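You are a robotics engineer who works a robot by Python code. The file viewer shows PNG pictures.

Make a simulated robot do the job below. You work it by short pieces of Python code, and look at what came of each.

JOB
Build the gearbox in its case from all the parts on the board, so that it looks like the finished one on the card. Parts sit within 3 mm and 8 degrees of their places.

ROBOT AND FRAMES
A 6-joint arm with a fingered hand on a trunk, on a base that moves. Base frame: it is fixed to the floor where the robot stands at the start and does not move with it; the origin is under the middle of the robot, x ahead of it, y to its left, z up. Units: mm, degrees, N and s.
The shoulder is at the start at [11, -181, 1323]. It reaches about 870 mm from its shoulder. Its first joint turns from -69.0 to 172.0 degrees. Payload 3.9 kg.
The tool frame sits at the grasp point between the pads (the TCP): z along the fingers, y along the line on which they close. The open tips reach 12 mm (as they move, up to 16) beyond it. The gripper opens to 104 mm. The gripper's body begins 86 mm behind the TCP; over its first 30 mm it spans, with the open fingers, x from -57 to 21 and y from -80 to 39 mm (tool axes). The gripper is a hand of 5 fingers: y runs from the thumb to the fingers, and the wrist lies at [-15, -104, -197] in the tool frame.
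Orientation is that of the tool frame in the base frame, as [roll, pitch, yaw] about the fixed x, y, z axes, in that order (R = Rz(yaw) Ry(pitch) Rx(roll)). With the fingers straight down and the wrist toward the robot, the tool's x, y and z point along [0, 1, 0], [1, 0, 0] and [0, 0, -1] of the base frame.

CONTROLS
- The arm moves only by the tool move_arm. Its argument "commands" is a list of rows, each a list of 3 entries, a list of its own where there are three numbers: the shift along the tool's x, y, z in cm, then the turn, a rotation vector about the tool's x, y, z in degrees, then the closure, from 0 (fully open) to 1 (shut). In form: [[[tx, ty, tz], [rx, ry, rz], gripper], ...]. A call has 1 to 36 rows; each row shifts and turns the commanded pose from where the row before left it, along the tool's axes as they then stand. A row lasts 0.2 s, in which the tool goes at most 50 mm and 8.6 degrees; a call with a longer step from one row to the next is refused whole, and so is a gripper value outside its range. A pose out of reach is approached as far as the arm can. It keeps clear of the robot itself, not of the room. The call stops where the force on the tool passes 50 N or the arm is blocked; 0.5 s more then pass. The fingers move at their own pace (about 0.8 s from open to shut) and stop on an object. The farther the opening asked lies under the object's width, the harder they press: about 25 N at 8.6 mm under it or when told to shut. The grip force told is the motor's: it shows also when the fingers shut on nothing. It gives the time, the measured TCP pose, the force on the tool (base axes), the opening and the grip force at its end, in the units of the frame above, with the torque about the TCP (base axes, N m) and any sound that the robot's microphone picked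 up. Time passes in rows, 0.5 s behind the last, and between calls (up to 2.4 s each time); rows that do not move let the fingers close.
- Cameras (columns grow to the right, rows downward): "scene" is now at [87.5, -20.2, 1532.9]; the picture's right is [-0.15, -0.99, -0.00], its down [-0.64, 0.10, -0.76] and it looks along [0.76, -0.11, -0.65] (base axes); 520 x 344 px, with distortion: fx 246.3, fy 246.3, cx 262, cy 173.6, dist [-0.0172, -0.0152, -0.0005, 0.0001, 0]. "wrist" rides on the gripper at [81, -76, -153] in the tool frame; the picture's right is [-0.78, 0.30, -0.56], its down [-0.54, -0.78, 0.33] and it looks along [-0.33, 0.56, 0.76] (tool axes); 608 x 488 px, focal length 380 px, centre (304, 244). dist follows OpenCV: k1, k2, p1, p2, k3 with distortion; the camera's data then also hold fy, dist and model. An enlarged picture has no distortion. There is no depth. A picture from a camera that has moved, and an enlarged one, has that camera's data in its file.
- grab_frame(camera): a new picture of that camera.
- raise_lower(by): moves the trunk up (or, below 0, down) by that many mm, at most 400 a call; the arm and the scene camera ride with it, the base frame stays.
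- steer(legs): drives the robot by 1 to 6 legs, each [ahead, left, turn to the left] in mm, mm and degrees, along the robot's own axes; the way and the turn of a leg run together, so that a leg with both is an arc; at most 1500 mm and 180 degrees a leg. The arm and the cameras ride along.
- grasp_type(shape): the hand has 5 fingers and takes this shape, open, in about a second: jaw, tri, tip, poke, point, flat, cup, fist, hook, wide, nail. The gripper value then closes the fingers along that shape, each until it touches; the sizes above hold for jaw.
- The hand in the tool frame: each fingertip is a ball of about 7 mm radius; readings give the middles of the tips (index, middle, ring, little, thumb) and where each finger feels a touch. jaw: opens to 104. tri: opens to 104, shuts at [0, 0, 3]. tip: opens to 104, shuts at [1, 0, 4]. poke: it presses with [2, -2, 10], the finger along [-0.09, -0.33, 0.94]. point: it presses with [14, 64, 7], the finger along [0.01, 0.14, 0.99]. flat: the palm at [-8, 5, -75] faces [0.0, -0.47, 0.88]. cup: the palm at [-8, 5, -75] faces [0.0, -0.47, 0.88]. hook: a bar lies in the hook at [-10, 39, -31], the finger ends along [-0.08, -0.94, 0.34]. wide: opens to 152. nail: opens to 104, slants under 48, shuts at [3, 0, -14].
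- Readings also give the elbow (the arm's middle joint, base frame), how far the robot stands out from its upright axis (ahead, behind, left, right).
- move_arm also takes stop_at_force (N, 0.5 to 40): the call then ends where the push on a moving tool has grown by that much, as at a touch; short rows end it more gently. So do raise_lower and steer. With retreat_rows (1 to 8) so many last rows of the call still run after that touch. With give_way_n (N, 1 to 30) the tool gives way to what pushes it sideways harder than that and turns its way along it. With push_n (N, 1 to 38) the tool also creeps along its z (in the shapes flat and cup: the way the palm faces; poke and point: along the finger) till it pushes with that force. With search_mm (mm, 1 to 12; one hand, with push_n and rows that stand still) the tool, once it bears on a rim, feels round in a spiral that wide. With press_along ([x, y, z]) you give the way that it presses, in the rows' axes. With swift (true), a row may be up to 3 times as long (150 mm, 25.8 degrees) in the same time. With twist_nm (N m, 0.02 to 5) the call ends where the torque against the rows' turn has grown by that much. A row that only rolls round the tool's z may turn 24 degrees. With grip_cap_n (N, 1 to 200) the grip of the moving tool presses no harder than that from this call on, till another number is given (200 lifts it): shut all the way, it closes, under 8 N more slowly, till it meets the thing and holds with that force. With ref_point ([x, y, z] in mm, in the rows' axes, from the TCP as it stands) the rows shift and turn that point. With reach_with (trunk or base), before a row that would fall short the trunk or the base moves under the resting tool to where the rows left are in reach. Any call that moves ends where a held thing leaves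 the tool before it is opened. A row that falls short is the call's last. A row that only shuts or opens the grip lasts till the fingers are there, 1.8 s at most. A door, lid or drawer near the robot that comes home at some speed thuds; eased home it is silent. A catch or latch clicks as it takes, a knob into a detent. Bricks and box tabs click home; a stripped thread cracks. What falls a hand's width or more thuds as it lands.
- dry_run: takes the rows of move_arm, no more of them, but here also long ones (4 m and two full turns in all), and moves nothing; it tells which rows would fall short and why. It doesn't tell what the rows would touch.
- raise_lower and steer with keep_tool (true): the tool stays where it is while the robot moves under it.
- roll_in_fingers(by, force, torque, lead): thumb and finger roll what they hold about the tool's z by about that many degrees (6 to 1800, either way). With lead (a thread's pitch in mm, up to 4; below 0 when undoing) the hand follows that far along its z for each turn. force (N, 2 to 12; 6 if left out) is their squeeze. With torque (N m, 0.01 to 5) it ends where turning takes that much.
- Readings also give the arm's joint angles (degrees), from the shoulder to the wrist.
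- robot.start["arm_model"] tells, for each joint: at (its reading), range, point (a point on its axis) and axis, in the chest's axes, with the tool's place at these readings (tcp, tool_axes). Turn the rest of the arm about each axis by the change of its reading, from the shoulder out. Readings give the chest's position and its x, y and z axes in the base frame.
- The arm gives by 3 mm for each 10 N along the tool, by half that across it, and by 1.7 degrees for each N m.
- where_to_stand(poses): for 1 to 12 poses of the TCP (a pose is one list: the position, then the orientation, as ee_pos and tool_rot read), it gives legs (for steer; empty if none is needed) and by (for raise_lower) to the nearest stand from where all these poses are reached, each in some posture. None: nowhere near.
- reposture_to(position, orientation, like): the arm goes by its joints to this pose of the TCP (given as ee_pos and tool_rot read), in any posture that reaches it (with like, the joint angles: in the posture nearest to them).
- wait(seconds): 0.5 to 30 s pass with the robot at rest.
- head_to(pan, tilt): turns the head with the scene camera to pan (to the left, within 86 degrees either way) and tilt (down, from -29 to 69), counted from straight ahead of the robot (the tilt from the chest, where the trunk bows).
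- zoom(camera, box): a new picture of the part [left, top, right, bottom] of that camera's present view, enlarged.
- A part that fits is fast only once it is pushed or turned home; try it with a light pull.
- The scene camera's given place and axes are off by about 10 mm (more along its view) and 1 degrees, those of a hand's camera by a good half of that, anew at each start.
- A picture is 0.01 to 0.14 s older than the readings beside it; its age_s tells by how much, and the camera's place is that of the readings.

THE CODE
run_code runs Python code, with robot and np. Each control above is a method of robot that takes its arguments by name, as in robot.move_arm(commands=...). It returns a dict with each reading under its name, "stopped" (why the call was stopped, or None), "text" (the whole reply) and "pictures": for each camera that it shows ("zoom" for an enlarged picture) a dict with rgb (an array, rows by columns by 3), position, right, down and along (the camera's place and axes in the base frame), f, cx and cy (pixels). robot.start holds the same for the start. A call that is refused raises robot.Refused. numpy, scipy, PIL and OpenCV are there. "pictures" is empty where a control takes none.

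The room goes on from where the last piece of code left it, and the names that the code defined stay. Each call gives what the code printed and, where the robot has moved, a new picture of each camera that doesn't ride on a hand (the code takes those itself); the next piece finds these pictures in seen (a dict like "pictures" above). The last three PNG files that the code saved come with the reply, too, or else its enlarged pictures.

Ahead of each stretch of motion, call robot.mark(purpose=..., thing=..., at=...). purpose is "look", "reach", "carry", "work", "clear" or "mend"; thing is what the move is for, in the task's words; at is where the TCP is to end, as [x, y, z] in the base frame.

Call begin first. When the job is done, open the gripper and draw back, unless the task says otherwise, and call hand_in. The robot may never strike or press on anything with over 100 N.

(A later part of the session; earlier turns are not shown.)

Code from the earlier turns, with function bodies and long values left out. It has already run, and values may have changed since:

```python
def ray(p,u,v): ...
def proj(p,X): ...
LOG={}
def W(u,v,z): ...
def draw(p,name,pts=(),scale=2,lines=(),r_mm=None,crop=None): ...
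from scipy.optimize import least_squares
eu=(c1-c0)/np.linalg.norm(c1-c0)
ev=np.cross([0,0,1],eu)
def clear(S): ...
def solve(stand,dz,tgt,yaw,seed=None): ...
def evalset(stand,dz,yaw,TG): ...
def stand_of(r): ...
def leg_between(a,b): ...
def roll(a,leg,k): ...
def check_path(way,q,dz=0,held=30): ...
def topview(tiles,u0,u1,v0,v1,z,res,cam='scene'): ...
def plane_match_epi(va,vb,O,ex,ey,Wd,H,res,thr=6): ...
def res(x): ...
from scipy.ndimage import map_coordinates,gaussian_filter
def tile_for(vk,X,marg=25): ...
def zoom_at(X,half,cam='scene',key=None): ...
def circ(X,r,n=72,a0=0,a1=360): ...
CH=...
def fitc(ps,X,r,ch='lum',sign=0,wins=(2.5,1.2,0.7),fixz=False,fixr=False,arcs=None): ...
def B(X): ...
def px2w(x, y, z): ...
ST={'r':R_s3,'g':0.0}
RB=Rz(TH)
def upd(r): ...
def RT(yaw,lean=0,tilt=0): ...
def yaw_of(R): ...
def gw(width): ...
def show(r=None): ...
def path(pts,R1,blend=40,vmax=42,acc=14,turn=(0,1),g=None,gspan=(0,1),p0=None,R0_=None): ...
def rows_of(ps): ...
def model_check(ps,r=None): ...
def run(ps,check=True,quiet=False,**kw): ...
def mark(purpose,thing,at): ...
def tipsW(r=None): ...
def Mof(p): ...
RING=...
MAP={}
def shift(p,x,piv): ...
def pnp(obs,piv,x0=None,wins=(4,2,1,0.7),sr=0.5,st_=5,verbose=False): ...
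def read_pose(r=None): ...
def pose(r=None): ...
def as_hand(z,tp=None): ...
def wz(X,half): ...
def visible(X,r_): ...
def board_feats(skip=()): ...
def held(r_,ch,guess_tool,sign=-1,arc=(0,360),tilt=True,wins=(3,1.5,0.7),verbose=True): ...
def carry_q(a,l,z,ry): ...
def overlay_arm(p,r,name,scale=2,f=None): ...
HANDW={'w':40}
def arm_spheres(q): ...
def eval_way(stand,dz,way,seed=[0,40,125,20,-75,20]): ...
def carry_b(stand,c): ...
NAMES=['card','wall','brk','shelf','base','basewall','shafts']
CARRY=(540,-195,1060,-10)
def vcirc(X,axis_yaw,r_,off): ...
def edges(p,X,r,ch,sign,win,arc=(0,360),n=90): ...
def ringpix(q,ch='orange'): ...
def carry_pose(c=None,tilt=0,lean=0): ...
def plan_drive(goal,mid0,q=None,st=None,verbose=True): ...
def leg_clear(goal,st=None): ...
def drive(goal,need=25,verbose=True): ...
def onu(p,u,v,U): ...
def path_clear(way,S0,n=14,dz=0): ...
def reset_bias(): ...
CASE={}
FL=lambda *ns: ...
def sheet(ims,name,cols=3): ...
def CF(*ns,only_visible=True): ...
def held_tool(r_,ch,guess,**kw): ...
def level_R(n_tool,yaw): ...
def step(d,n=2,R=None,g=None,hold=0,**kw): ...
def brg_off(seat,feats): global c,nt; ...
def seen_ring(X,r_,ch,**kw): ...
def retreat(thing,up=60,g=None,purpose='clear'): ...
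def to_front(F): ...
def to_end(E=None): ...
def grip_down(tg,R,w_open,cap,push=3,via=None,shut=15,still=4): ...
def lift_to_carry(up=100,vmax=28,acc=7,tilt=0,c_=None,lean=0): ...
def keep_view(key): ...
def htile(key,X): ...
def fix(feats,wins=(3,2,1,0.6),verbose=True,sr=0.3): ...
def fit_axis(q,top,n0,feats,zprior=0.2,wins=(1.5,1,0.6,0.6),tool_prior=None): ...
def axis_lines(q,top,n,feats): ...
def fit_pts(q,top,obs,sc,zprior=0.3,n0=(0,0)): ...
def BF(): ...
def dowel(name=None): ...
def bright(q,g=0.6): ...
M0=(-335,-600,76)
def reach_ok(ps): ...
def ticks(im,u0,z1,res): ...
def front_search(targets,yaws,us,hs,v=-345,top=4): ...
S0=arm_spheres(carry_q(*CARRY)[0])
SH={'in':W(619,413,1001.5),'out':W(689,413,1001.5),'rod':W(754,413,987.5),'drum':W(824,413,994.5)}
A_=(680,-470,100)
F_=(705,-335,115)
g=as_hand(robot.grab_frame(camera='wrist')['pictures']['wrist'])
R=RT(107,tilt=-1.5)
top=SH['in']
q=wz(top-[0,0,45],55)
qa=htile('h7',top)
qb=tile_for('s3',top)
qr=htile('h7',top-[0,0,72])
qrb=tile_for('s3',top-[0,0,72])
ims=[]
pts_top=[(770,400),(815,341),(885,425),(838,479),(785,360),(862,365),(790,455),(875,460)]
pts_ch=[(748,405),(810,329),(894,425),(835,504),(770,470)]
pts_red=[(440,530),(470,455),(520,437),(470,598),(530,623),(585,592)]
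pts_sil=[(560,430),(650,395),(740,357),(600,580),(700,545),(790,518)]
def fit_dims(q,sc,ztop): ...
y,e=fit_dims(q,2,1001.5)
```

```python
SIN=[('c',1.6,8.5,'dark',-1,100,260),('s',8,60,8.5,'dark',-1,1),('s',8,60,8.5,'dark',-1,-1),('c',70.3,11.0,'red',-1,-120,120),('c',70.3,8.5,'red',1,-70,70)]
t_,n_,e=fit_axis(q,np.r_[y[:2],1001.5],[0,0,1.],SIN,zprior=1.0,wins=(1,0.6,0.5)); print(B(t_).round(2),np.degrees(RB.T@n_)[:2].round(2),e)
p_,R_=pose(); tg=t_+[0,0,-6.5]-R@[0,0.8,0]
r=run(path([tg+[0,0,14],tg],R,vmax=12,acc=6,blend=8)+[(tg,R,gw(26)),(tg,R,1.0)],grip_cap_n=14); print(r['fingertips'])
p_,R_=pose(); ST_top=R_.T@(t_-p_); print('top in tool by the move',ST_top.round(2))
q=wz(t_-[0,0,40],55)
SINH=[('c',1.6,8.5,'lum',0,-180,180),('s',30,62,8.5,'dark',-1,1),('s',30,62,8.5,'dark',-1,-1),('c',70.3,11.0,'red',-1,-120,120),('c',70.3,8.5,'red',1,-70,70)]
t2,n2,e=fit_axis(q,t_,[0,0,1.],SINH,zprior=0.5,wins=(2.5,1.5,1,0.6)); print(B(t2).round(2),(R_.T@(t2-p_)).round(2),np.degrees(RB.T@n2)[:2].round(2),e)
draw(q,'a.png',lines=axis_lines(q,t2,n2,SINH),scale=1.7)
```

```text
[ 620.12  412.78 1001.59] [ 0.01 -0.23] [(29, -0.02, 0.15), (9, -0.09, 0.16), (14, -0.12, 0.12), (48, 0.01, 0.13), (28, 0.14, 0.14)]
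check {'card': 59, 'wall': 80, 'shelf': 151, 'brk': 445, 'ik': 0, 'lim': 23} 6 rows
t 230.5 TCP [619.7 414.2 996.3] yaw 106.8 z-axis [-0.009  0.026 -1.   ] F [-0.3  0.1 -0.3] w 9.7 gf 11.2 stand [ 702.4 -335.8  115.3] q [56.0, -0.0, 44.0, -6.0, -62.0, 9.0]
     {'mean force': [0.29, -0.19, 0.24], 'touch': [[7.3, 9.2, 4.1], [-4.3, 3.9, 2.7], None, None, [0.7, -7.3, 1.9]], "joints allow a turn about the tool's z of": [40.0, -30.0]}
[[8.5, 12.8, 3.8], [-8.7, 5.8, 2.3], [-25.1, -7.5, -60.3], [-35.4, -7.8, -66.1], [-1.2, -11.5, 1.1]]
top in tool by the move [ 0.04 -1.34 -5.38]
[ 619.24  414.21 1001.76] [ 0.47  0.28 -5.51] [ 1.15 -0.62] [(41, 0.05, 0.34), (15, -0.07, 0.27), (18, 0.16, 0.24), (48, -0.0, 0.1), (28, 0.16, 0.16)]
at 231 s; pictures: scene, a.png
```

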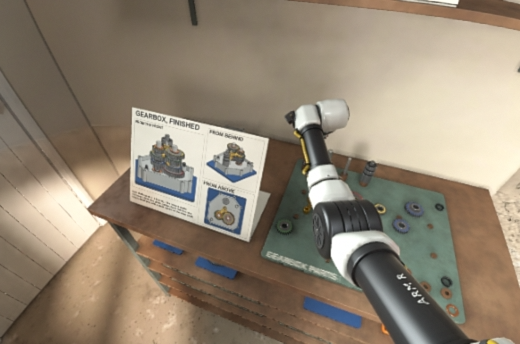

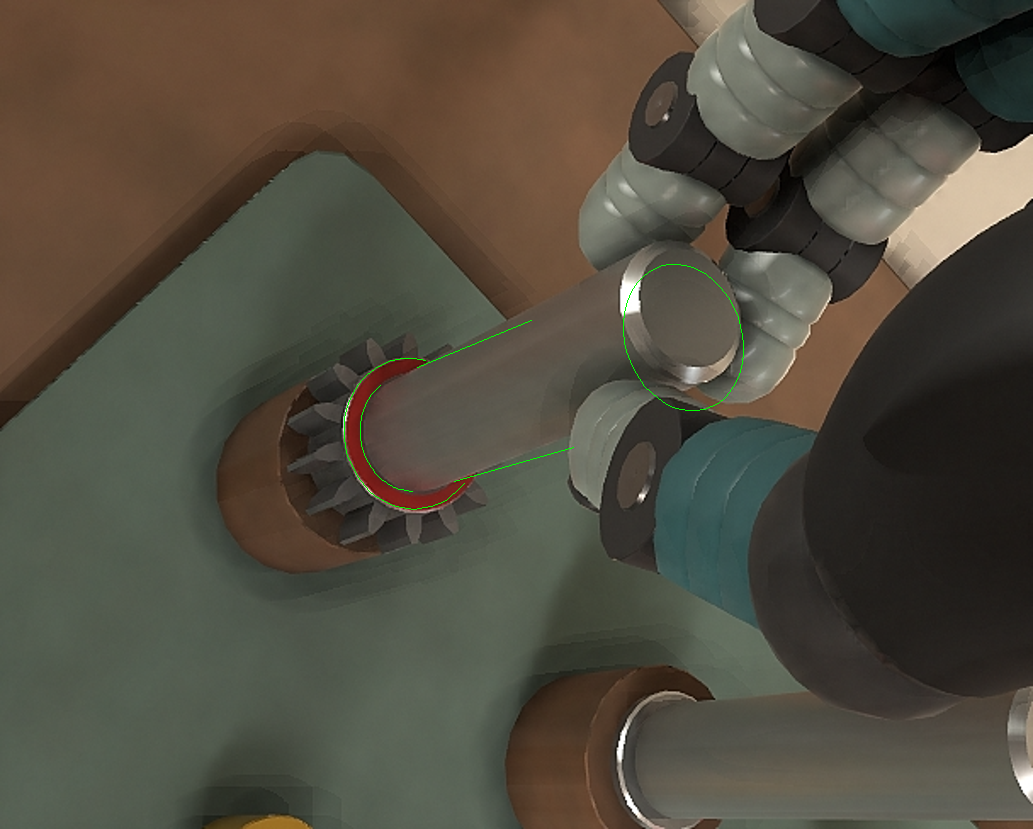

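```python
def find_circles(q,X,circs,span=5,stepmm=0.25):
    """coarse search of the centre over the level plane; circs: (depth, r, channel, sign)"""
    g=np.arange(-span,span+1e-6,stepmm); off=(g[:,None,None]*eu+g[None,:,None]*ev).reshape(-1,3); S=np.zeros(len(off))
    an=np.radians(np.arange(0,360,7.5)); D=np.cos(an)[:,None]*eu+np.sin(an)[:,None]*ev
    for dp,r_,ch,sg in circs:
        I=gaussian_filter(CH[ch](q['rgb'].astype(float)),1.0); v=[]
        for dr in (-0.3,0.3):
            uv=proj(q,(X-[0,0,dp]+off[:,None]+(r_+dr)*D[None]).reshape(-1,3)); v.append(map_coordinates(I,[uv[:,1],uv[:,0]],order=1,mode='nearest').reshape(len(off),-1))
        d_=v[1]-v[0]; d_=np.abs(d_) if sg==0 else np.maximum(d_*sg,0); S+=np.sqrt(d_).mean(1)
    return X+off[S.argmax()]
TOPC=[(0,6.8,'lum',0),(1.6,8.5,'lum',0)]
def shaft_fit(top_tool,n_tool,feats,low,Lw,span=4,lspan=5,zprior=0.4,half=58,topc=TOPC):
    p_,R_=pose(); top=p_+R_@top_tool; n=R_@n_tool; q=wz(top-n*Lw*0.55,half)
    top=find_circles(q,top,topc,span); lo=find_circles(q,top-n*Lw,low,lspan); n=(top-lo)/np.linalg.norm(top-lo)
    top,n,e=fit_axis(q,top,n,feats,zprior=zprior,wins=(0.8,0.6,0.5))
    print('shaft top in tool',(R_.T@(top-p_)).round(2),'lean',np.degrees(RB.T@n)[:2].round(2),e)
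    return R_.T@(top-p_),R_.T@n,top,n,q
SINH=[('c',1.6,8.5,'lum',0,-180,180),('c',0,6.8,'lum',0,-180,180),('s',25,60,8.5,'dark',-1,-1),('c',70.3,11.0,'red',-1,-120,120),('c',70.3,8.5,'red',1,-70,70)]
LOWIN=[(0,11,'red',-1),(0,8.5,'red',1)]
tt,nt,top,n,q=shaft_fit(np.array([1,2,-5.5]),R_.T@[0,0,1.],SINH,LOWIN,70.3)
mark('carry','input shaft to the left bearing',CASE['brgL']+[0,0,82])
p_,R_=pose(); r=run([(p_+n*z,R_,ST['g']) for z in (3,8,15,23,30,34,34,34)])
tt,nt,top,n,q=shaft_fit(tt,nt,SINH,LOWIN,70.3,half=64)
draw(q,'a.png',lines=axis_lines(q,top,n,SINH+[('c',87.5,10,'',0,-90,90),('c',105,7.4,'',0,-90,90),('c',110,7.4,'',0,-90,90)]),scale=1.8)
```

```text
shaft top in tool [ 2.15  2.81 -5.62] lean [-0.92  1.16] [(48, -0.03, 0.05), (45, 0.17, 0.17), (12, -0.02, 0.02), (48, 0.01, 0.11), (28, 0.16, 0.16)]
check {'card': 61, 'wall': 77, 'shelf': 136, 'brk': 441, 'ik': 0, 'lim': 23} 8 rows
t 232.4 TCP [ 620.8  415.  1031.3] yaw 106.8 z-axis [-0.009  0.024 -1.   ] F [-0.5 -0.2 -2.6] w 3.2 gf 14.3 stand [ 702.4 -335.8  115.3] q [58.0, -0.0, 47.0, -6.0, -67.0, 9.0]
     {'mean force': [-0.06, -0.37, -2.82], 'touch': [[8.3, 10.2, 5.1], [-3.3, 4.1, 1.9], None, None, [1.2, -5.9, 3.3]], "joints allow a turn about the tool's z of": [40.0, -40.0]}
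shaft top in tool [ 3.78  4.14 -5.59] lean [-3.18  1.84] [(53, -0.1, 0.14), (57, 0.1, 0.1), (24, -0.06, 0.06), (48, -0.02, 0.14), (28, 0.16, 0.16)]
at 232 s; pictures: scene, a.png
```

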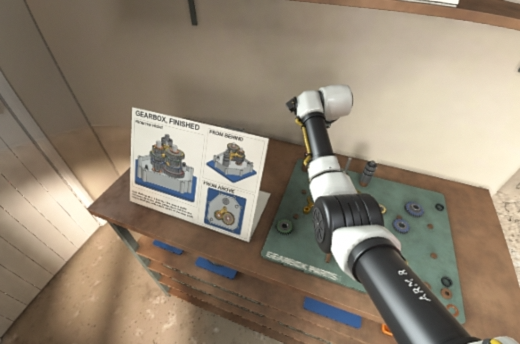

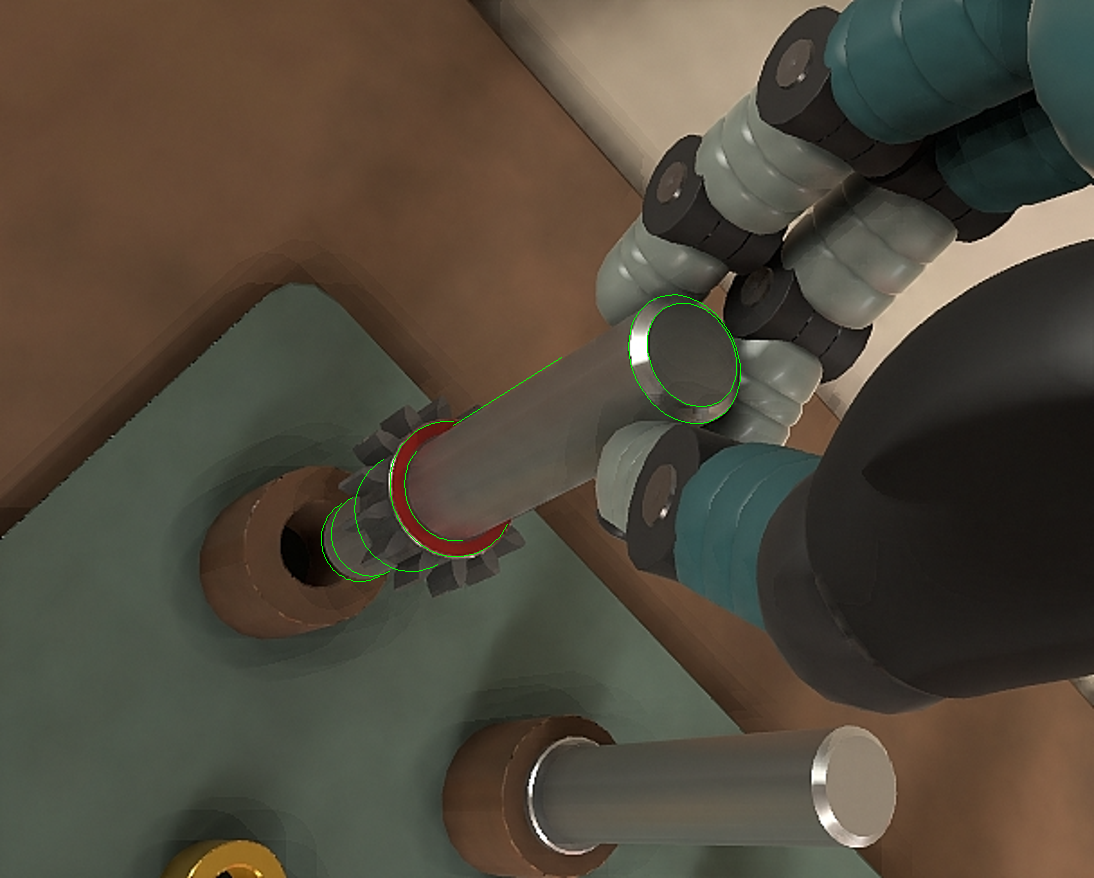

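```python
r=upd(robot.wait(seconds=3)); show(r); print(r['fingertips'])
tt,nt,top,n,q=shaft_fit(tt,nt,SINH,LOWIN,70.3,half=64)
q2=wz(top-n*100,20); draw(q2,'a.png',lines=axis_lines(q2,top,n,[('c',105,7.4,'',0,-90,90),('c',108,7.4,'',0,-90,90),('c',111,7.4,'',0,-90,90)]),scale=1.2)
```

```text
t 235.4 TCP [ 620.7  414.9 1031.2] yaw 106.8 z-axis [-0.009  0.024 -1.   ] F [ 0.2  0.7 -2.3] w 5.4 gf 13.7 stand [ 702.4 -335.8  115.3] q [58.0, -0.0, 47.0, -6.0, -67.0, 9.0]
     {'mean force': [0.17, 0.06, -2.53], 'touch': [[7.1, 11.9, 3.8], [-4.2, 3.9, 2.1], None, None, [3.0, -5.1, 2.2]]}
[[8.6, 14.3, 4.8], [-9.7, 3.4, 1.6], [-25.4, -5.1, -65.6], [-36.9, -5.9, -70.7], [0.9, -10.2, 1.9]]
shaft top in tool [ 3.78  5.13 -5.68] lean [-2.99  3.61] [(41, -0.05, 0.07), (44, 0.12, 0.12), (30, -0.02, 0.02), (48, -0.01, 0.14), (28, 0.13, 0.13)]
at 235 s; pictures: scene, a.png
```

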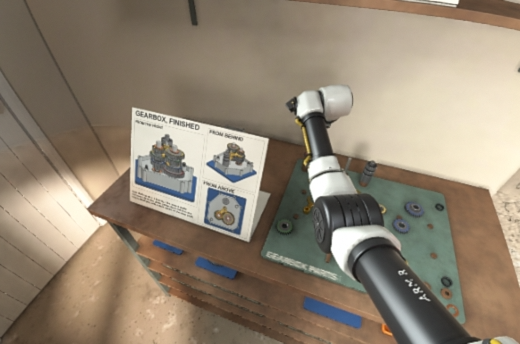

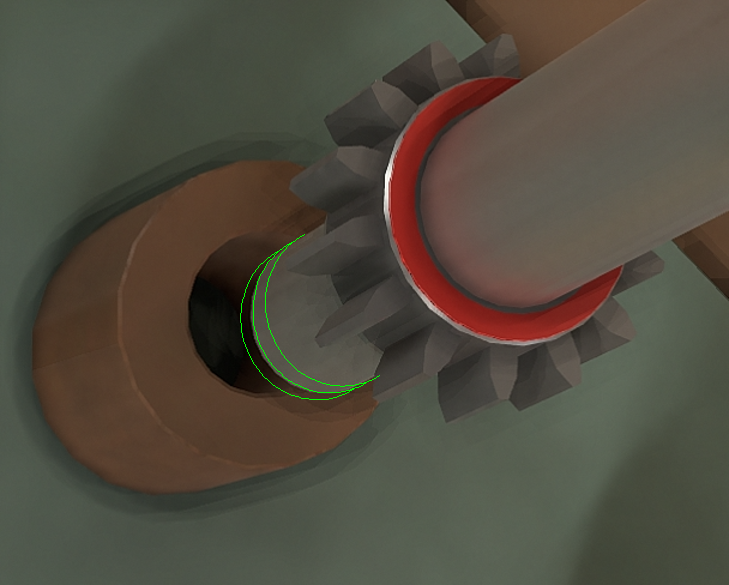

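```python
HANDW['w']=20
p0,_=pose(); cpw,Rc_=carry_pose(tilt=-4)
r=run(path([p0+[0,0,28],cpw],Rc_,turn=(0.1,1),vmax=28,acc=7,blend=25))
tt,nt,top,n,q=shaft_fit(tt,nt,SINH,LOWIN,70.3,half=64)
r=drive((670,-470,100),need=30)
r=to_end((-340,205,35))
fix(CF('rod','drum','r7','r8','r6','r1')+BF())
tt,nt,top,n,q=shaft_fit(tt,nt,SINH,LOWIN,70.3,half=64,lspan=8)
draw(q,'a.png',lines=axis_lines(q,top,n,SINH+[('c',108.3,7.4,'',0,-90,90)]),scale=1.5); print(r['fingertips'])
```

```text
check {'card': 58, 'wall': 77, 'shelf': 114, 'brk': 441, 'ik': 0, 'lim': 12} 11 rows
t 237.9 TCP [ 648.   236.  1058.8] yaw 105.7 z-axis [-0.017  0.067 -0.998] F [ 0.6 -0.2 -2.6] w 5.5 gf 14.1 stand [ 702.4 -335.8  115.3] q [29.0, -12.0, 106.0, -18.0, -94.0, 3.0]
     {'touch': [[6.3, 10.4, 3.7], [-4.4, 4.1, 1.1], None, None, [1.9, -5.2, 3.5]], "joints allow a turn about the tool's z of": [0.0, -90.0]}
shaft top in tool [ 3.89  4.66 -5.86] lean [-2.71  0.79] [(38, -0.06, 0.1), (46, 0.1, 0.1), (4, -0.35, 0.35), (48, -0.01, 0.09), (28, 0.18, 0.18)]
drove [-118.4, 71.8, -15.31] -> [-121.1, 69.7, -15.4] stand [ 672.7 -471.9   99.9] clear {'card': 81, 'wall': 257, 'brk': 535, 'shelf': 224, 'base': 52, 'basewall': 604, 'shafts': 134} t 239.9  {} gf 14.8
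drove [-165.2, 1009.8, -23.91] -> [-166.1, 1041.8, -24.6] stand [-367.1 -593.5   75.3] clear {'card': 118, 'wall': 401, 'brk': 577, 'shelf': 315, 'base': 188, 'basewall': 69, 'shafts': 264} t 246.0  {} gf 14.4
drove [506.2, 115.5, -2.31] -> [489.4, 121.6, -1.2] stand [-355.4  -89.3   74.1] clear {'card': 59, 'wall': 112, 'brk': 168, 'shelf': 124, 'base': 64, 'basewall': 37, 'shafts': 542} t 249.7  {} gf 14.1
drove [253.6, 161.3, -39.11] -> [253.2, 161.0, -40.4] stand [-336.7  203.9   33.7] clear {'card': 63, 'wall': 114, 'brk': 115, 'shelf': 109, 'base': 56, 'basewall': 30, 'shafts': 348} t 252.7  {} gf 13.9
fix(8): true TCP [ 225.13  340.51 1058.1 ] yaw 24.18 z-axis [ 0.063  0.023 -0.998] bias [ 0.  -1.5  0.5] [-0.17 -0.08 -0.05] res 0.05
shaft top in tool [ 3.83  2.93 -6.09] lean [-0.28  0.72] [(53, -0.14, 0.14), (57, 0.06, 0.06), (21, 0.06, 0.06), (48, -0.02, 0.18), (28, 0.18, 0.18)]
[[9.0, 13.1, 5.0], [-9.2, 3.9, 3.4], [-25.4, -5.1, -65.6], [-36.9, -5.9, -70.7], [-1.1, -11.1, 3.2]]
at 253 s; pictures: scene, a.png
```

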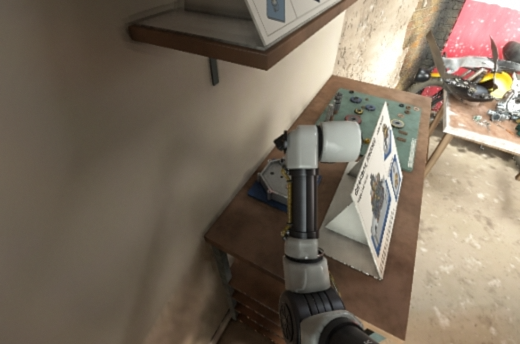

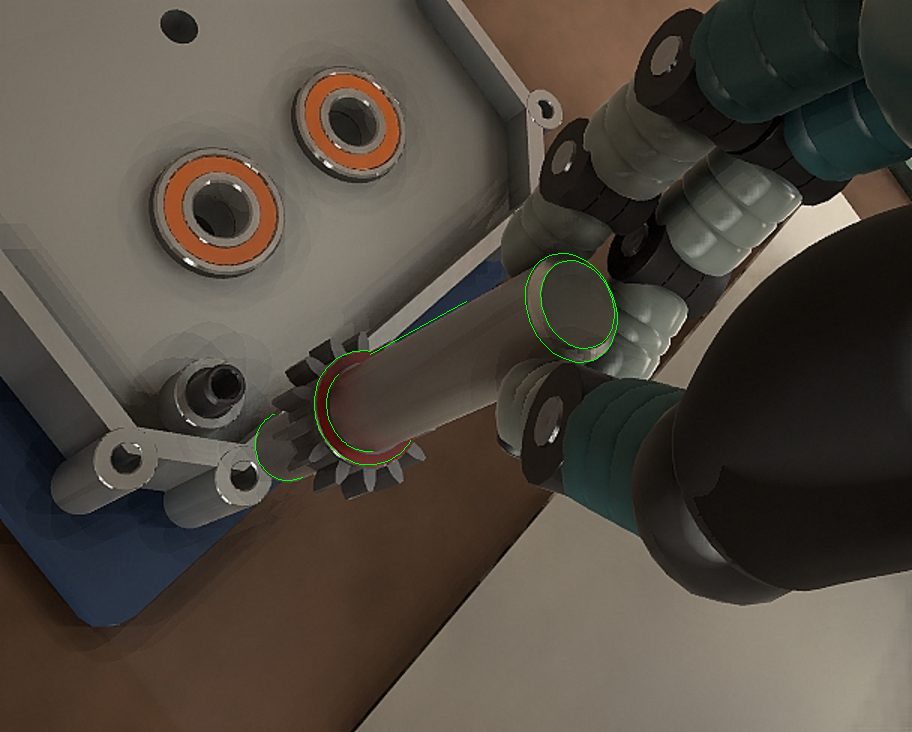

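```python
tt[2]=-5.6
R=level_R(nt,25); tg=CASE['brgL']+[0,0,4]-R@(tt-110*nt)
r=run(path([np.r_[tg[:2],pose()[0][2]-4],tg],R,vmax=18,acc=5,blend=15))
def shaft_off(hole,L=110,feats=None,low=None,Lw=70.3,zt=-5.6,fx=None,half=64,**kw):
    global tt,nt
    fix(fx or (CF('rod','drum','r7','r8','r6','r1','r5')+[(CASE['brgR'],14.7,'orange',-1,(0,360))]))
    tt=tt.copy(); tt[2]=zt
    tt,nt,top,n,q=shaft_fit(tt,nt,feats or SINH,low or LOWIN,Lw,half=half,**kw)
    d=RB.T@(top-L*n-hole); print('lower end minus hole',d.round(2)); return d,top,n
d,top,n=shaft_off(CASE['brgL'])
q2=wz(CASE['brgL']+[0,0,6],22); draw(bright(q2,0.8),'a.png',lines=axis_lines(q2,top,n,[('c',108.3,7.4,'',0,-90,90),('c',70.3,11,'',0,-120,120)])+[(circ(CASE['brgL'],r_),(255,0,0)) for r_ in (7.6,14.7)],scale=1.3)
```

```text
check {'card': 49, 'wall': 101, 'shelf': 113, 'brk': 90, 'ik': 0, 'lim': 12} 8 rows
t 254.8 TCP [ 265.6  391.2 1030.4] yaw 25.0 z-axis [ 0.058  0.033 -0.998] F [ 0.4  1.1 -1.6] w 3.6 gf 13.7 stand [-336.7  203.8   33.7] q [35.0, -11.0, 89.0, -17.0, -83.0, 8.0]
     {'touch': [[6.8, 10.2, 3.8], [-3.6, 3.2, 2.4], None, None, [0.5, -6.0, 3.7]], "joints allow a turn about the tool's z of": [10.0, -120.0]}
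fix(8): true TCP [ 266.27  390.62 1029.52] yaw 25.16 z-axis [ 0.058  0.032 -0.998] bias [ 0.7 -2.1 -0.4] [-0.23 -0.11  0.06] res 0.04
shaft top in tool [ 3.7   3.05 -5.69] lean [-1.02  0.46] [(51, -0.11, 0.15), (62, 0.14, 0.14), (13, -0.09, 0.19), (47, -0.02, 0.14), (28, 0.18, 0.18)]
lower end minus hole [ 2.2  -2.29  4.26]
at 255 s; pictures: scene, a.png
```

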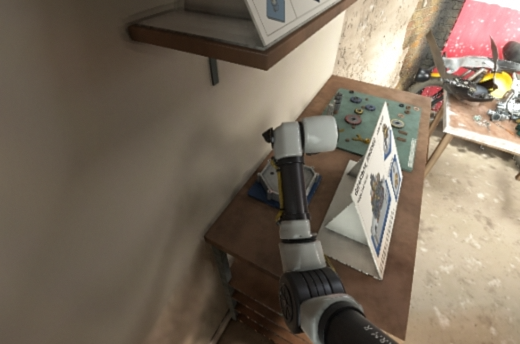

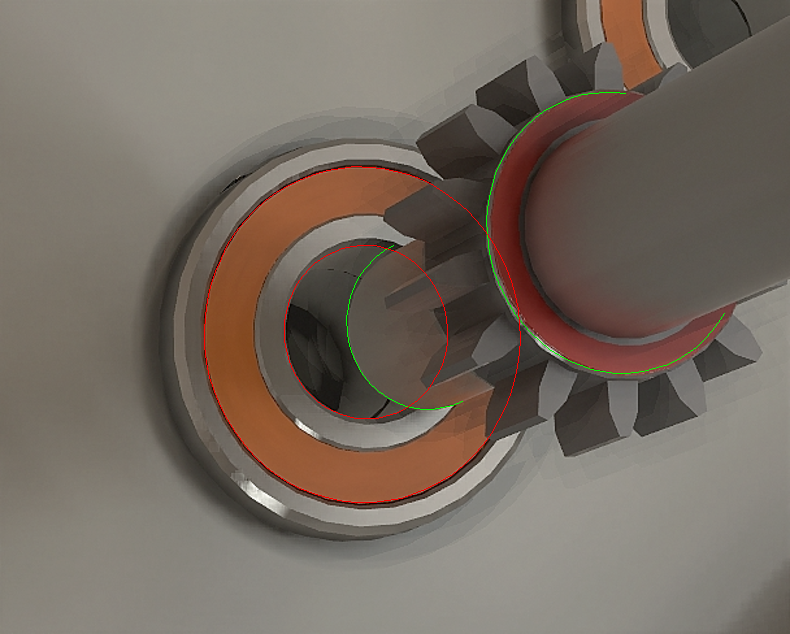

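```python
r=step([-d[0],-d[1],1.0-d[2]],n=3,hold=1)
d,top,n=shaft_off(CASE['brgL'])
q2=wz(CASE['brgL']+[0,0,6],22); draw(bright(q2,0.8),'a.png',lines=axis_lines(q2,top,n,[('c',108.3,7.4,'',0,-90,90)])+[(circ(CASE['brgL'],r_),(255,0,0)) for r_ in (7.6,)],scale=1.0)
```

```text
check {'card': 80, 'wall': 100, 'shelf': 140, 'brk': 102, 'ik': 0, 'lim': 12} 4 rows
t 255.6 TCP [ 263.2  392.  1025.8] yaw 25.2 z-axis [ 0.058  0.032 -0.998] F [ 0.8  0.6 -2. ] w 3.6 gf 14.1 stand [-336.7  203.8   33.7] q [35.0, -12.0, 89.0, -17.0, -82.0, 8.0]
     {'touch': [[7.2, 10.7, 3.7], [-3.9, 3.7, 3.4], None, None, [0.9, -6.1, 3.4]], "joints allow a turn about the tool's z of": [10.0, -120.0]}
fix(8): true TCP [ 263.48  394.05 1026.89] yaw 25.17 z-axis [ 0.059  0.033 -0.998] bias [ 1.  -0.1  0.7] [-0.17 -0.15  0.07] res 0.04
shaft top in tool [ 3.7   3.07 -5.64] lean [-0.96  0.49] [(59, -0.13, 0.15), (62, 0.12, 0.12), (12, -0.09, 0.21), (48, 0.01, 0.14), (28, 0.24, 0.24)]
lower end minus hole [-0.68  1.1   1.57]
at 256 s; pictures: scene, a.png
```

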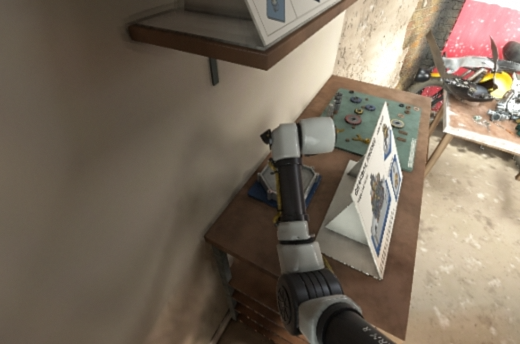

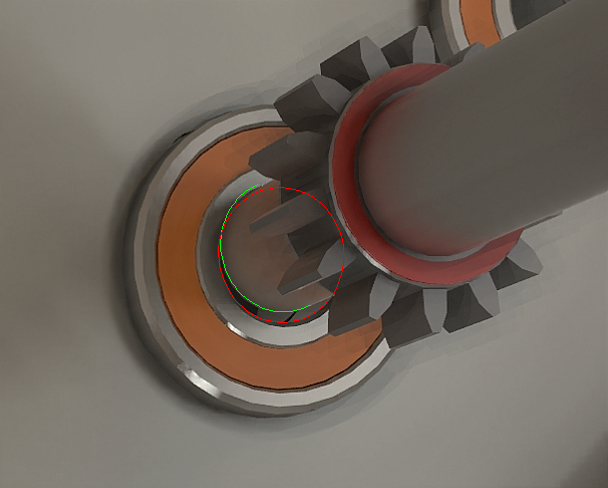

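```python
def feed(d,top,n,hole,depth,force=6,plumb_at=9,rate=4.0,**kw):
    p_,R_=pose(); dt=RB.T@(top-hole); ps=[]
    for z in np.r_[0.3,np.arange(-2,-depth,-rate),-depth]:
        k=np.clip((-z-2)/(plumb_at-2),0,1); lat=-(d[:2]*(1-k)+dt[:2]*k)
        ps.append((p_+RB@np.r_[lat,z-d[2]],R_,ST['g']))
    return run(ps,stop_at_force=force,**kw)
r=feed(d,top,n,CASE['brgL'],24.5)
d,top,n=shaft_off(CASE['brgL']); print('top',B(top).round(2))
q2=wz(CASE['brgL']+[0,0,10],26); draw(bright(q2,0.8),'a.png',lines=axis_lines(q2,top,n,[('c',70.3,11,'',0,-120,120)])+[(circ(CASE['brgL'],r_),(255,0,0)) for r_ in (14.7,)],scale=1.0)
```

```text
check {'card': 69, 'wall': 100, 'shelf': 143, 'brk': 103, 'ik': 0, 'lim': 12} 8 rows
t 257.5 TCP [ 265.8  394.6 1002.9] yaw 25.2 z-axis [ 0.063  0.033 -0.997] F [-0.8  0.5  1.9] w 3.7 gf 13.5 stand [-336.7  203.8   33.7] q [33.0, -11.0, 87.0, -17.0, -78.0, 8.0]
     {'touch': [[6.9, 9.7, 4.4], [-3.9, 4.3, 2.3], None, None, [0.9, -6.6, 3.0]], "joints allow a turn about the tool's z of": [10.0, -110.0]}
fix(8): true TCP [ 265.43  393.09 1002.45] yaw 25.15 z-axis [ 0.061  0.034 -0.998] bias [ 0.6 -1.6  0.3] [-0.11 -0.07  0.06] res 0.04
shaft top in tool [ 3.42  3.43 -5.62] lean [-0.06  0.31] [(53, -0.1, 0.1), (58, 0.14, 0.14), (10, -0.1, 0.12), (48, 0.03, 0.14), (28, 0.14, 0.14)]
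lower end minus hole [-2.000e-02  3.700e-01 -2.286e+01]
top [ 266.73  397.45 1008.32]
at 258 s; pictures: scene, a.png
```

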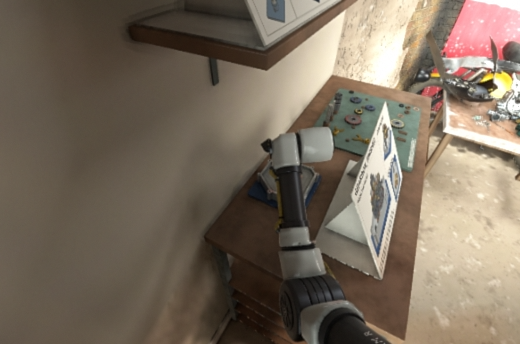

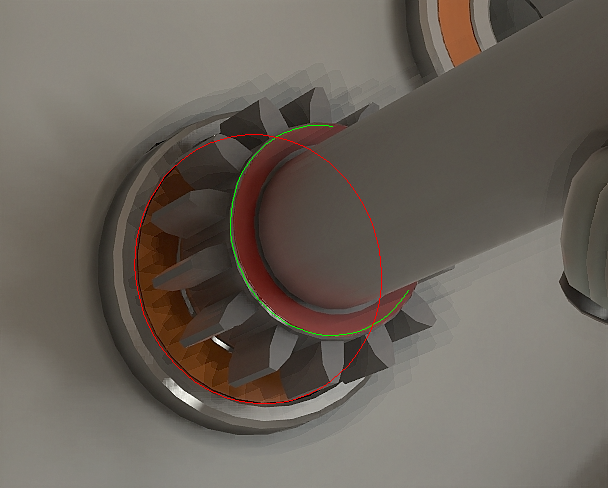

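```python
def release(w,thing):
    p_,R_=pose(); mark('clear',thing,carry_pose()[0]); HANDW['w']=w
    return run([(p_,R_,gw(w))])
r=release(34,'input shaft'); r=retreat('input shaft',up=48)
fix(CF('rod','drum','r7','r8','r6','r1')+[(CASE['brgR'],14.7,'orange',-1,(0,360))])
CASE['topL']=CASE['brgL']+[0,0,87.2]; q=wz(CASE['topL']-[0,0,38],50)
t_=find_circles(q,CASE['topL'],TOPC,2); t_,n_,e=fit_axis(q,t_,[0,0,1.],SINH,zprior=0.5,wins=(0.8,0.6,0.5)); print('standing',B(t_).round(2),np.degrees(RB.T@n_)[:2].round(2),e)
mark('reach','output shaft',SH['out']-[0,0,6])
r=to_front((745,-470,100)); r=drive((772,-335,115),need=28); reset_bias()
fix(board_feats()+[(MAP['grnS'],*RING['grnS'],-1,(0,360))] if not visible(MAP['grnS'],21) and False else board_feats())
R=RT(107,tilt=-3); top=SH['out']
r=run(path([top+[0,0,55],top+[0,0,16]],R,g=gw(34),vmax=35,acc=10))
q=wz(top-[0,0,45],58); LOG['w_out']=q
t_=find_circles(q,top,TOPC,4); print(B(t_).round(2))
draw(q,'a.png',lines=[circ(t_,6.8),circ(t_-[0,0,1.6],8.5),circ(t_-[0,0,84.3],10),circ(t_-[0,0,84.3],8.5),circ(t_-[0,0,87.5],14.5)],scale=1.7)
```

```text
check {'card': 71, 'wall': 100, 'shelf': 166, 'brk': 119, 'ik': 0, 'lim': 13} 1 rows
t 259.5 TCP [ 266.5  394.4 1001.4] yaw 25.1 z-axis [ 0.057  0.036 -0.998] F [-0.4  0.3  0.4] w 34.4 gf 0.0 stand [-336.7  203.8   33.7] q [33.0, -11.0, 86.0, -17.0, -79.0, 8.0]
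     {'mean force': [0.06, -0.15, 0.12], "joints allow a turn about the tool's z of": [10.0, -110.0]}
check {'card': 51, 'wall': 99, 'shelf': 103, 'brk': 97, 'ik': 0, 'lim': 12} 5 rows
t 261.0 TCP [ 220.7  338.8 1058. ] yaw 23.9 z-axis [-0.001  0.007 -1.   ] F [-0.9 -0.4 -0.1] w 34.3 gf 0.1 stand [-336.7  203.8   33.7] q [31.0, -11.0, 104.0, -17.0, -98.0, 5.0]
     {"joints allow a turn about the tool's z of": [0.0, -80.0]}
fix(7): true TCP [ 220.88  340.06 1058.54] yaw 23.68 z-axis [-0.     0.006 -1.   ] bias [ 0.8 -0.3  0.8] [-0.13 -0.11 -0.13] res 0.04
standing [ 266.88  396.78 1008.38] [0.1 0.1] [(47, -0.06, 0.06), (41, 0.1, 0.1), (25, -0.1, 0.1), (48, -0.0, 0.1), (28, 0.12, 0.12)]
drove [-230.1, -167.0, 39.29] -> [-228.1, -173.0, 39.2] stand [-334.4  -76.9   72.9] clear {'card': 55, 'wall': 109, 'brk': 116, 'shelf': 102, 'base': 53, 'basewall': 41, 'shafts': 338} t 263.9  {} gf 0.2
drove [-504.2, -139.6, 3.09] -> [-499.6, -133.3, 3.4] stand [-338.5 -593.9   76.3] clear {'card': 47, 'wall': 114, 'brk': 166, 'shelf': 114, 'base': 59, 'basewall': 66, 'shafts': 536} t 267.5  {} gf 0.0
drove [159.8, -1086.6, 23.69] -> [159.2, -1086.3, 26.5] stand [ 739.3 -444.3  102.8] clear {'card': 127, 'wall': 399, 'brk': 578, 'shelf': 312, 'base': 186, 'basewall': 66, 'shafts': 257} t 273.9  {} gf 0.1
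drove [93.0, -66.5, 12.19] -> [90.8, -67.4, 12.5] stand [ 773.3 -336.8  115.3] clear {'card': 144, 'wall': 256, 'brk': 597, 'shelf': 213, 'base': 51, 'basewall': 603, 'shafts': 128} t 275.8  {} gf 0.2
fix(1): true TCP [ 716.15  230.27 1059.6 ] yaw 105.41 z-axis [-0.007 -0.    -1.   ] bias [ 1.5 -3.8  0.1] [-0.01  0.01 -0.  ] res 0.02
check {'card': 103, 'wall': 81, 'shelf': 123, 'brk': 507, 'ik': 0, 'lim': 13} 9 rows
t 278.3 TCP [ 690.3  412.4 1017.2] yaw 106.8 z-axis [-0.012  0.045 -0.999] F [ 0.2 -0.2 -0.7] w 34.3 gf 0.0 stand [ 773.3 -336.9  115.3] q [56.0, -0.0, 49.0, -6.0, -65.0, 9.0]
     {"joints allow a turn about the tool's z of": [40.0, -40.0]}
[ 689.25  412.5  1001.5 ]
at 278 s; pictures: scene, a.png
```

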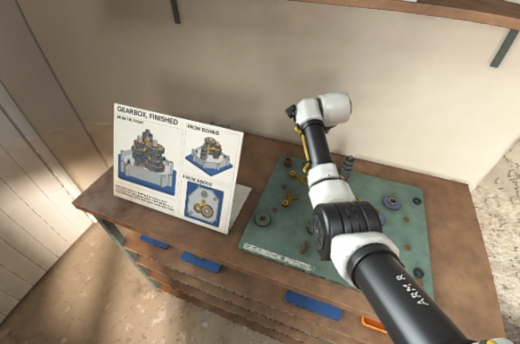

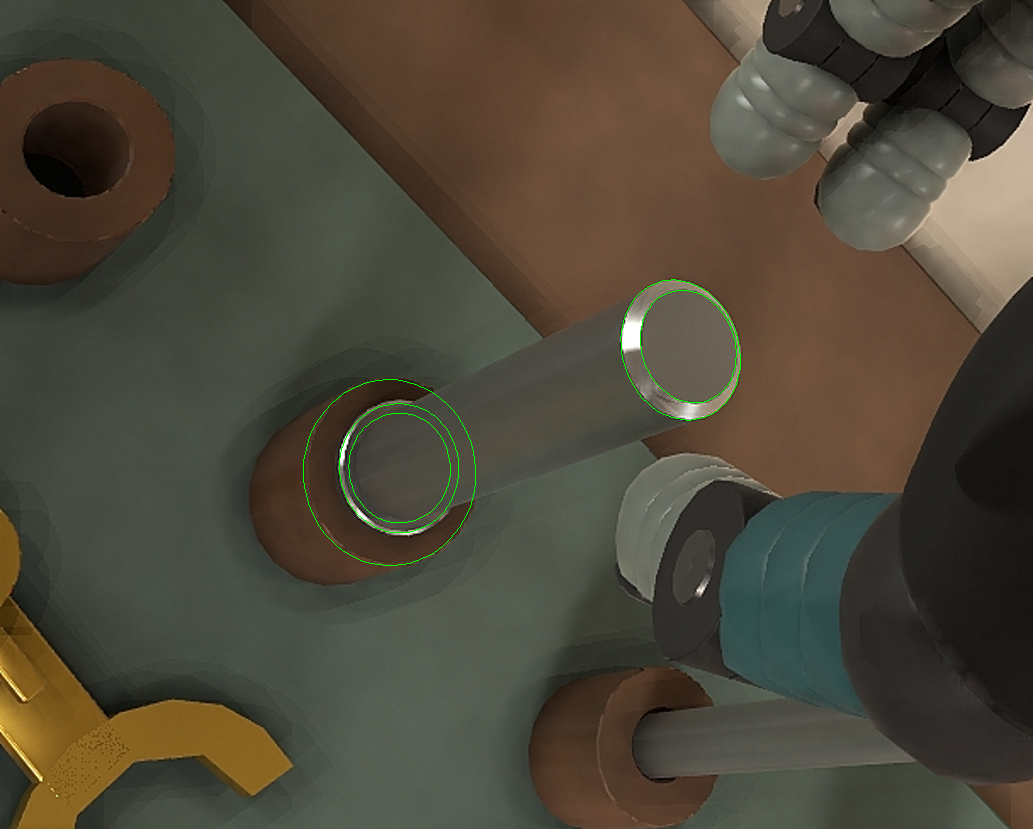

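```python
SOUT=[('c',1.6,8.5,'lum',0,-180,180),('c',0,6.8,'lum',0,-180,180),('s',25,75,8.5,'dark',-1,-1),('s',45,75,8.5,'dark',-1,1),('c',84.8,10.3,'lum',-1,-110,110)]
t_,n_,e=fit_axis(q,t_,[0,0,1.],SOUT,zprior=0.7,wins=(0.8,0.6,0.5)); print(B(t_).round(2),np.degrees(RB.T@n_)[:2].round(2),e)
tg=t_+[0,0,-6.0]-R@[0.8,2.0,0]
r=run(path([tg+[0,0,12],tg],R,vmax=12,acc=6,blend=8)+[(tg,R,gw(26)),(tg,R,1.0)],grip_cap_n=13); print(r['fingertips'])
p_,R_=pose(); ZT_OUT=(R_.T@(t_-p_))[2]; print(ZT_OUT)
mark('carry','output shaft to the right bearing',CASE['brgR']+[0,0,82])
r=run([(p_+[0,0,z],R_,ST['g']) for z in (3,8,15,23,30,34,34,34)]); print(r['fingertips'])
LOWOUT=[(0,10.3,'lum',-1)]
tt,nt,top,n,q=shaft_fit(np.array([2.5,3,ZT_OUT]),R_.T@[0,0,1.],SOUT,LOWOUT,84.8,half=64,lspan=7)
draw(q,'a.png',lines=axis_lines(q,top,n,SOUT+[('c',108.3,7.4,'',0,-90,90)]),scale=1.6)
```

```text
[ 689.26  412.66 1001.43] [-0.08 -0.1 ] [(72, -0.06, 0.06), (66, 0.14, 0.14), (11, -0.05, 0.09), (11, 0.01, 0.05), (42, 0.06, 0.09)]
check {'card': 101, 'wall': 82, 'shelf': 158, 'brk': 511, 'ik': 0, 'lim': 23} 5 rows
t 281.7 TCP [691.3 411.  995.5] yaw 107.1 z-axis [-0.015  0.055 -0.998] F [-0.4 -0.7 -1.2] w 10.1 gf 9.2 stand [ 773.3 -336.9  115.3] q [54.0, -0.0, 48.0, -6.0, -62.0, 9.0]
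     {'mean force': [0.11, 0.01, -0.16], 'touch': [[5.5, 10.1, 4.6], [-5.2, 7.7, 2.8], None, None, [0.9, -5.5, 2.7]], "joints allow a turn about the tool's z of": [50.0, -40.0]}
[[9.2, 13.6, 3.7], [-9.5, 10.8, 3.0], [-24.8, -6.8, -62.6], [-36.4, -7.0, -67.6], [-0.3, -11.9, 1.8]]
-5.7933341525467155
check {'card': 101, 'wall': 83, 'shelf': 142, 'brk': 510, 'ik': 0, 'lim': 23} 8 rows
t 283.4 TCP [ 690.2  411.2 1028.6] yaw 107.1 z-axis [-0.015  0.055 -0.998] F [ 0.8 -0.  -2.3] w 10.2 gf 13.1 stand [ 773.3 -336.9  115.3] q [56.0, -0.0, 51.0, -6.0, -66.0, 8.0]
     {'mean force': [-0.11, 0.05, -1.63], 'touch': [[5.6, 9.3, 3.7], [-3.5, 7.5, 3.7], None, None, [1.2, -6.9, 3.1]], "joints allow a turn about the tool's z of": [50.0, -40.0]}
[[9.2, 13.6, 3.7], [-8.9, 9.5, 2.7], [-24.6, -4.0, -66.1], [-37.3, -5.8, -70.1], [-0.3, -11.9, 1.8]]
shaft top in tool [ 0.93  3.71 -5.86] lean [-0.98 -0.  ] [(59, -0.05, 0.07), (57, 0.16, 0.16), (23, -0.02, 0.02), (10, -0.03, 0.04), (35, 0.06, 0.06)]
at 283 s; pictures: scene, a.png
```

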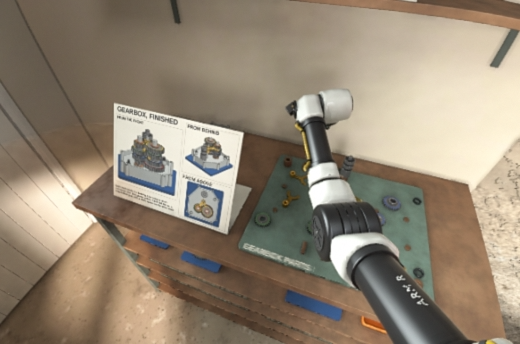

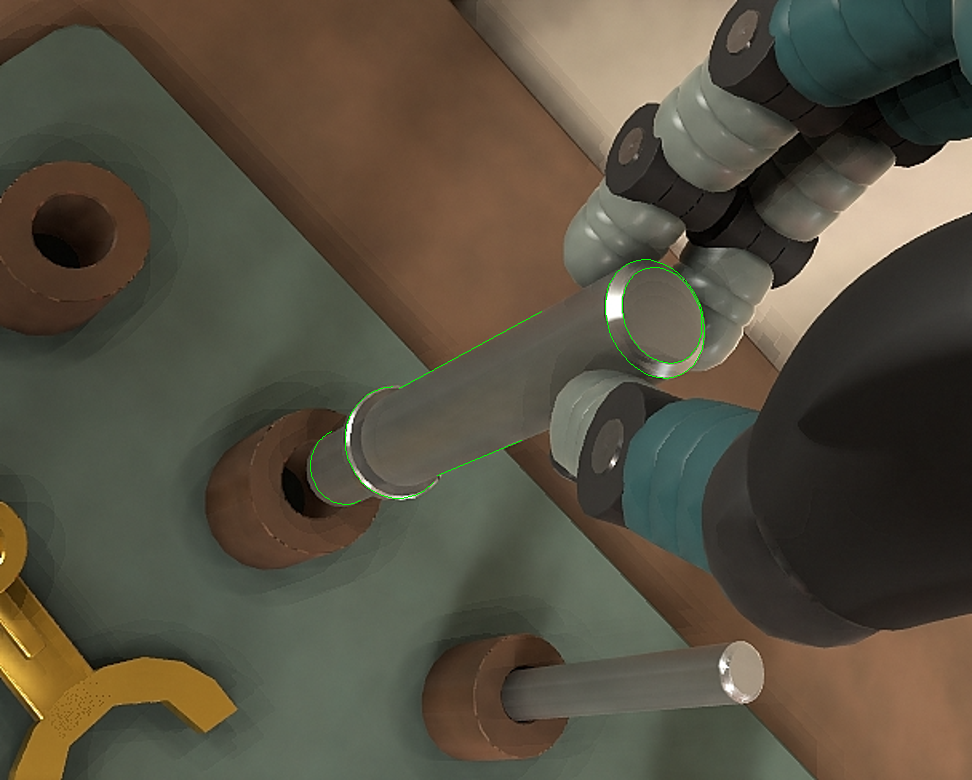

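```python
HANDW['w']=20
p0,_=pose(); cpw,Rc_=carry_pose(tilt=-3)
r=run(path([p0+[0,0,28],cpw],Rc_,turn=(0.1,1),vmax=28,acc=7,blend=25))
r=drive((735,-470,100),need=30)
r=to_end((-342,203,34))
def LF(): return [(CASE['brgR'],14.7,'orange',-1,(0,360))]
fix(CF('rod','drum','r7','r8','r6','r1')+LF())
tt[2]=ZT_OUT; tt,nt,top,n,q=shaft_fit(tt,nt,SOUT,LOWOUT,84.8,half=64,lspan=7)
print('held top',B(top).round(1))
R=level_R(nt,30); tg=CASE['brgR']+[0,0,4]-R@(tt-110*nt); z0=pose()[0][2]
ps=path([W(305,348,z0),np.r_[tg[:2],z0-8],tg],R,vmax=22,acc=6,blend=22)
print('nearest to the input shaft',min(np.linalg.norm((p+R1@(tt-k*nt)-CASE['topL'])[:2]) for p,R1,g in ps for k in (50,110)).round(1))
draw(q,'a.png',lines=axis_lines(q,top,n,SOUT+[('c',108.3,7.4,'',0,-90,90)]),scale=1.0)
```

```text
check {'card': 104, 'wall': 83, 'shelf': 122, 'brk': 509, 'ik': 0, 'lim': 12} 11 rows
t 286.6 TCP [ 717.3  234.5 1058.8] yaw 105.6 z-axis [-0.015  0.052 -0.999] F [ 0.3 -1.1 -1.9] w 10.2 gf 12.6 stand [ 773.3 -336.9  115.3] q [30.0, -11.0, 105.0, -17.0, -95.0, 4.0]
     {'touch': [[6.8, 8.7, 4.0], [-4.7, 7.1, 4.6], None, None, [1.1, -6.5, 3.3]], "joints allow a turn about the tool's z of": [0.0, -90.0]}
drove [-115.6, 77.1, -15.31] -> [-111.1, 78.0, -15.0] stand [ 733.1 -466.1  100.3] clear {'card': 146, 'wall': 255, 'brk': 595, 'shelf': 220, 'base': 53, 'basewall': 605, 'shafts': 133} t 288.6  {} gf 13.1
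drove [-169.4, 1071.2, -24.31] -> [-167.8, 1064.8, -24.2] stand [-328.5 -599.6   76.1] clear {'card': 128, 'wall': 392, 'brk': 580, 'shelf': 308, 'base': 182, 'basewall': 69, 'shafts': 256} t 295.4  {} gf 12.8
drove [502.7, 150.8, -3.11] -> [500.3, 147.8, -2.9] stand [-338.7  -78.1   73.2] clear {'card': 47, 'wall': 110, 'brk': 166, 'shelf': 121, 'base': 64, 'basewall': 64, 'shafts': 541} t 299.4  {} gf 12.6
drove [228.8, 172.8, -39.21] -> [219.9, 167.1, -39.2] stand [-342.7  192.7   34. ] clear {'card': 54, 'wall': 111, 'brk': 121, 'shelf': 108, 'base': 58, 'basewall': 39, 'shafts': 346} t 302.3  {} gf 12.8
fix(7): true TCP [ 220.02  338.78 1059.13] yaw 24.31 z-axis [ 0.049  0.021 -0.999] bias [-0.1 -1.5  1.6] [-0.09 -0.11  0.1 ] res 0.04
shaft top in tool [ 1.06  3.43 -5.88] lean [-0.5  -0.87] [(61, -0.06, 0.09), (59, 0.14, 0.14), (20, 0.26, 0.26), (30, 0.02, 0.08), (42, -0.04, 0.12)]
held top [ 222.4  341.  1065.2]
nearest to the input shaft 49.3
at 302 s; pictures: scene, a.png
```

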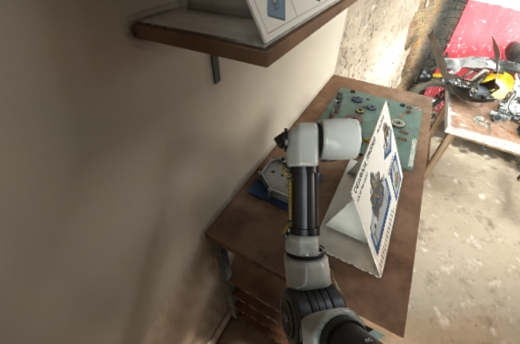

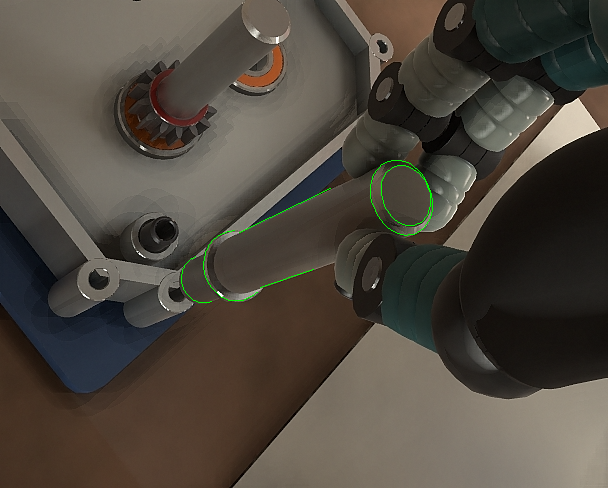

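```python
r=run(ps)
FX=lambda: CF('rod','drum','r7','r8','r6','r5')
d,top,n=shaft_off(CASE['brgR'],feats=SOUT,low=LOWOUT,Lw=84.8,zt=ZT_OUT,fx=FX())
if np.hypot(*d[:2])>1.2:
    r=step([-d[0]*0.8,-d[1]*0.8,1.2-d[2]],n=2,hold=1)
    d,top,n=shaft_off(CASE['brgR'],feats=SOUT,low=LOWOUT,Lw=84.8,zt=ZT_OUT,fx=FX())
q2=wz(CASE['brgR']+[0,0,30],48); draw(bright(q2,0.8),'a.png',lines=axis_lines(q2,top,n,SOUT+[('c',108.3,7.4,'',0,-90,90)])+[(circ(CASE['brgR'],r_),(255,0,0)) for r_ in (7.6,14.7)],scale=1.5)
```

```text
check {'card': 26, 'wall': 105, 'shelf': 110, 'brk': 100, 'ik': 0, 'lim': 14} 10 rows
t 304.7 TCP [ 313.6  394.5 1029.9] yaw 30.2 z-axis [ 0.041  0.011 -0.999] F [ 0.1  0.4 -2.1] w 8.3 gf 12.8 stand [-342.7  192.6   34. ] q [44.0, -5.0, 74.0, -8.0, -79.0, 5.0]
     {'touch': [[6.9, 8.0, 3.9], [-5.4, 5.8, 2.3], None, None, [1.4, -6.8, 3.3]], "joints allow a turn about the tool's z of": [80.0, -80.0]}
fix(5): true TCP [ 313.96  394.39 1029.74] yaw 30.09 z-axis [ 0.042  0.008 -0.999] bias [ 0.3 -1.6  1.4] [-0.28 -0.16 -0.06] res 0.03
shaft top in tool [ 1.04  3.45 -5.76] lean [-0.33  0.07] [(58, -0.07, 0.09), (54, 0.14, 0.14), (9, -0.05, 0.13), (10, -0.43, 0.44), (33, -0.04, 0.1)]
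lower end minus hole [-0.16 -0.15  4.25]
at 305 s; pictures: scene, a.png
```

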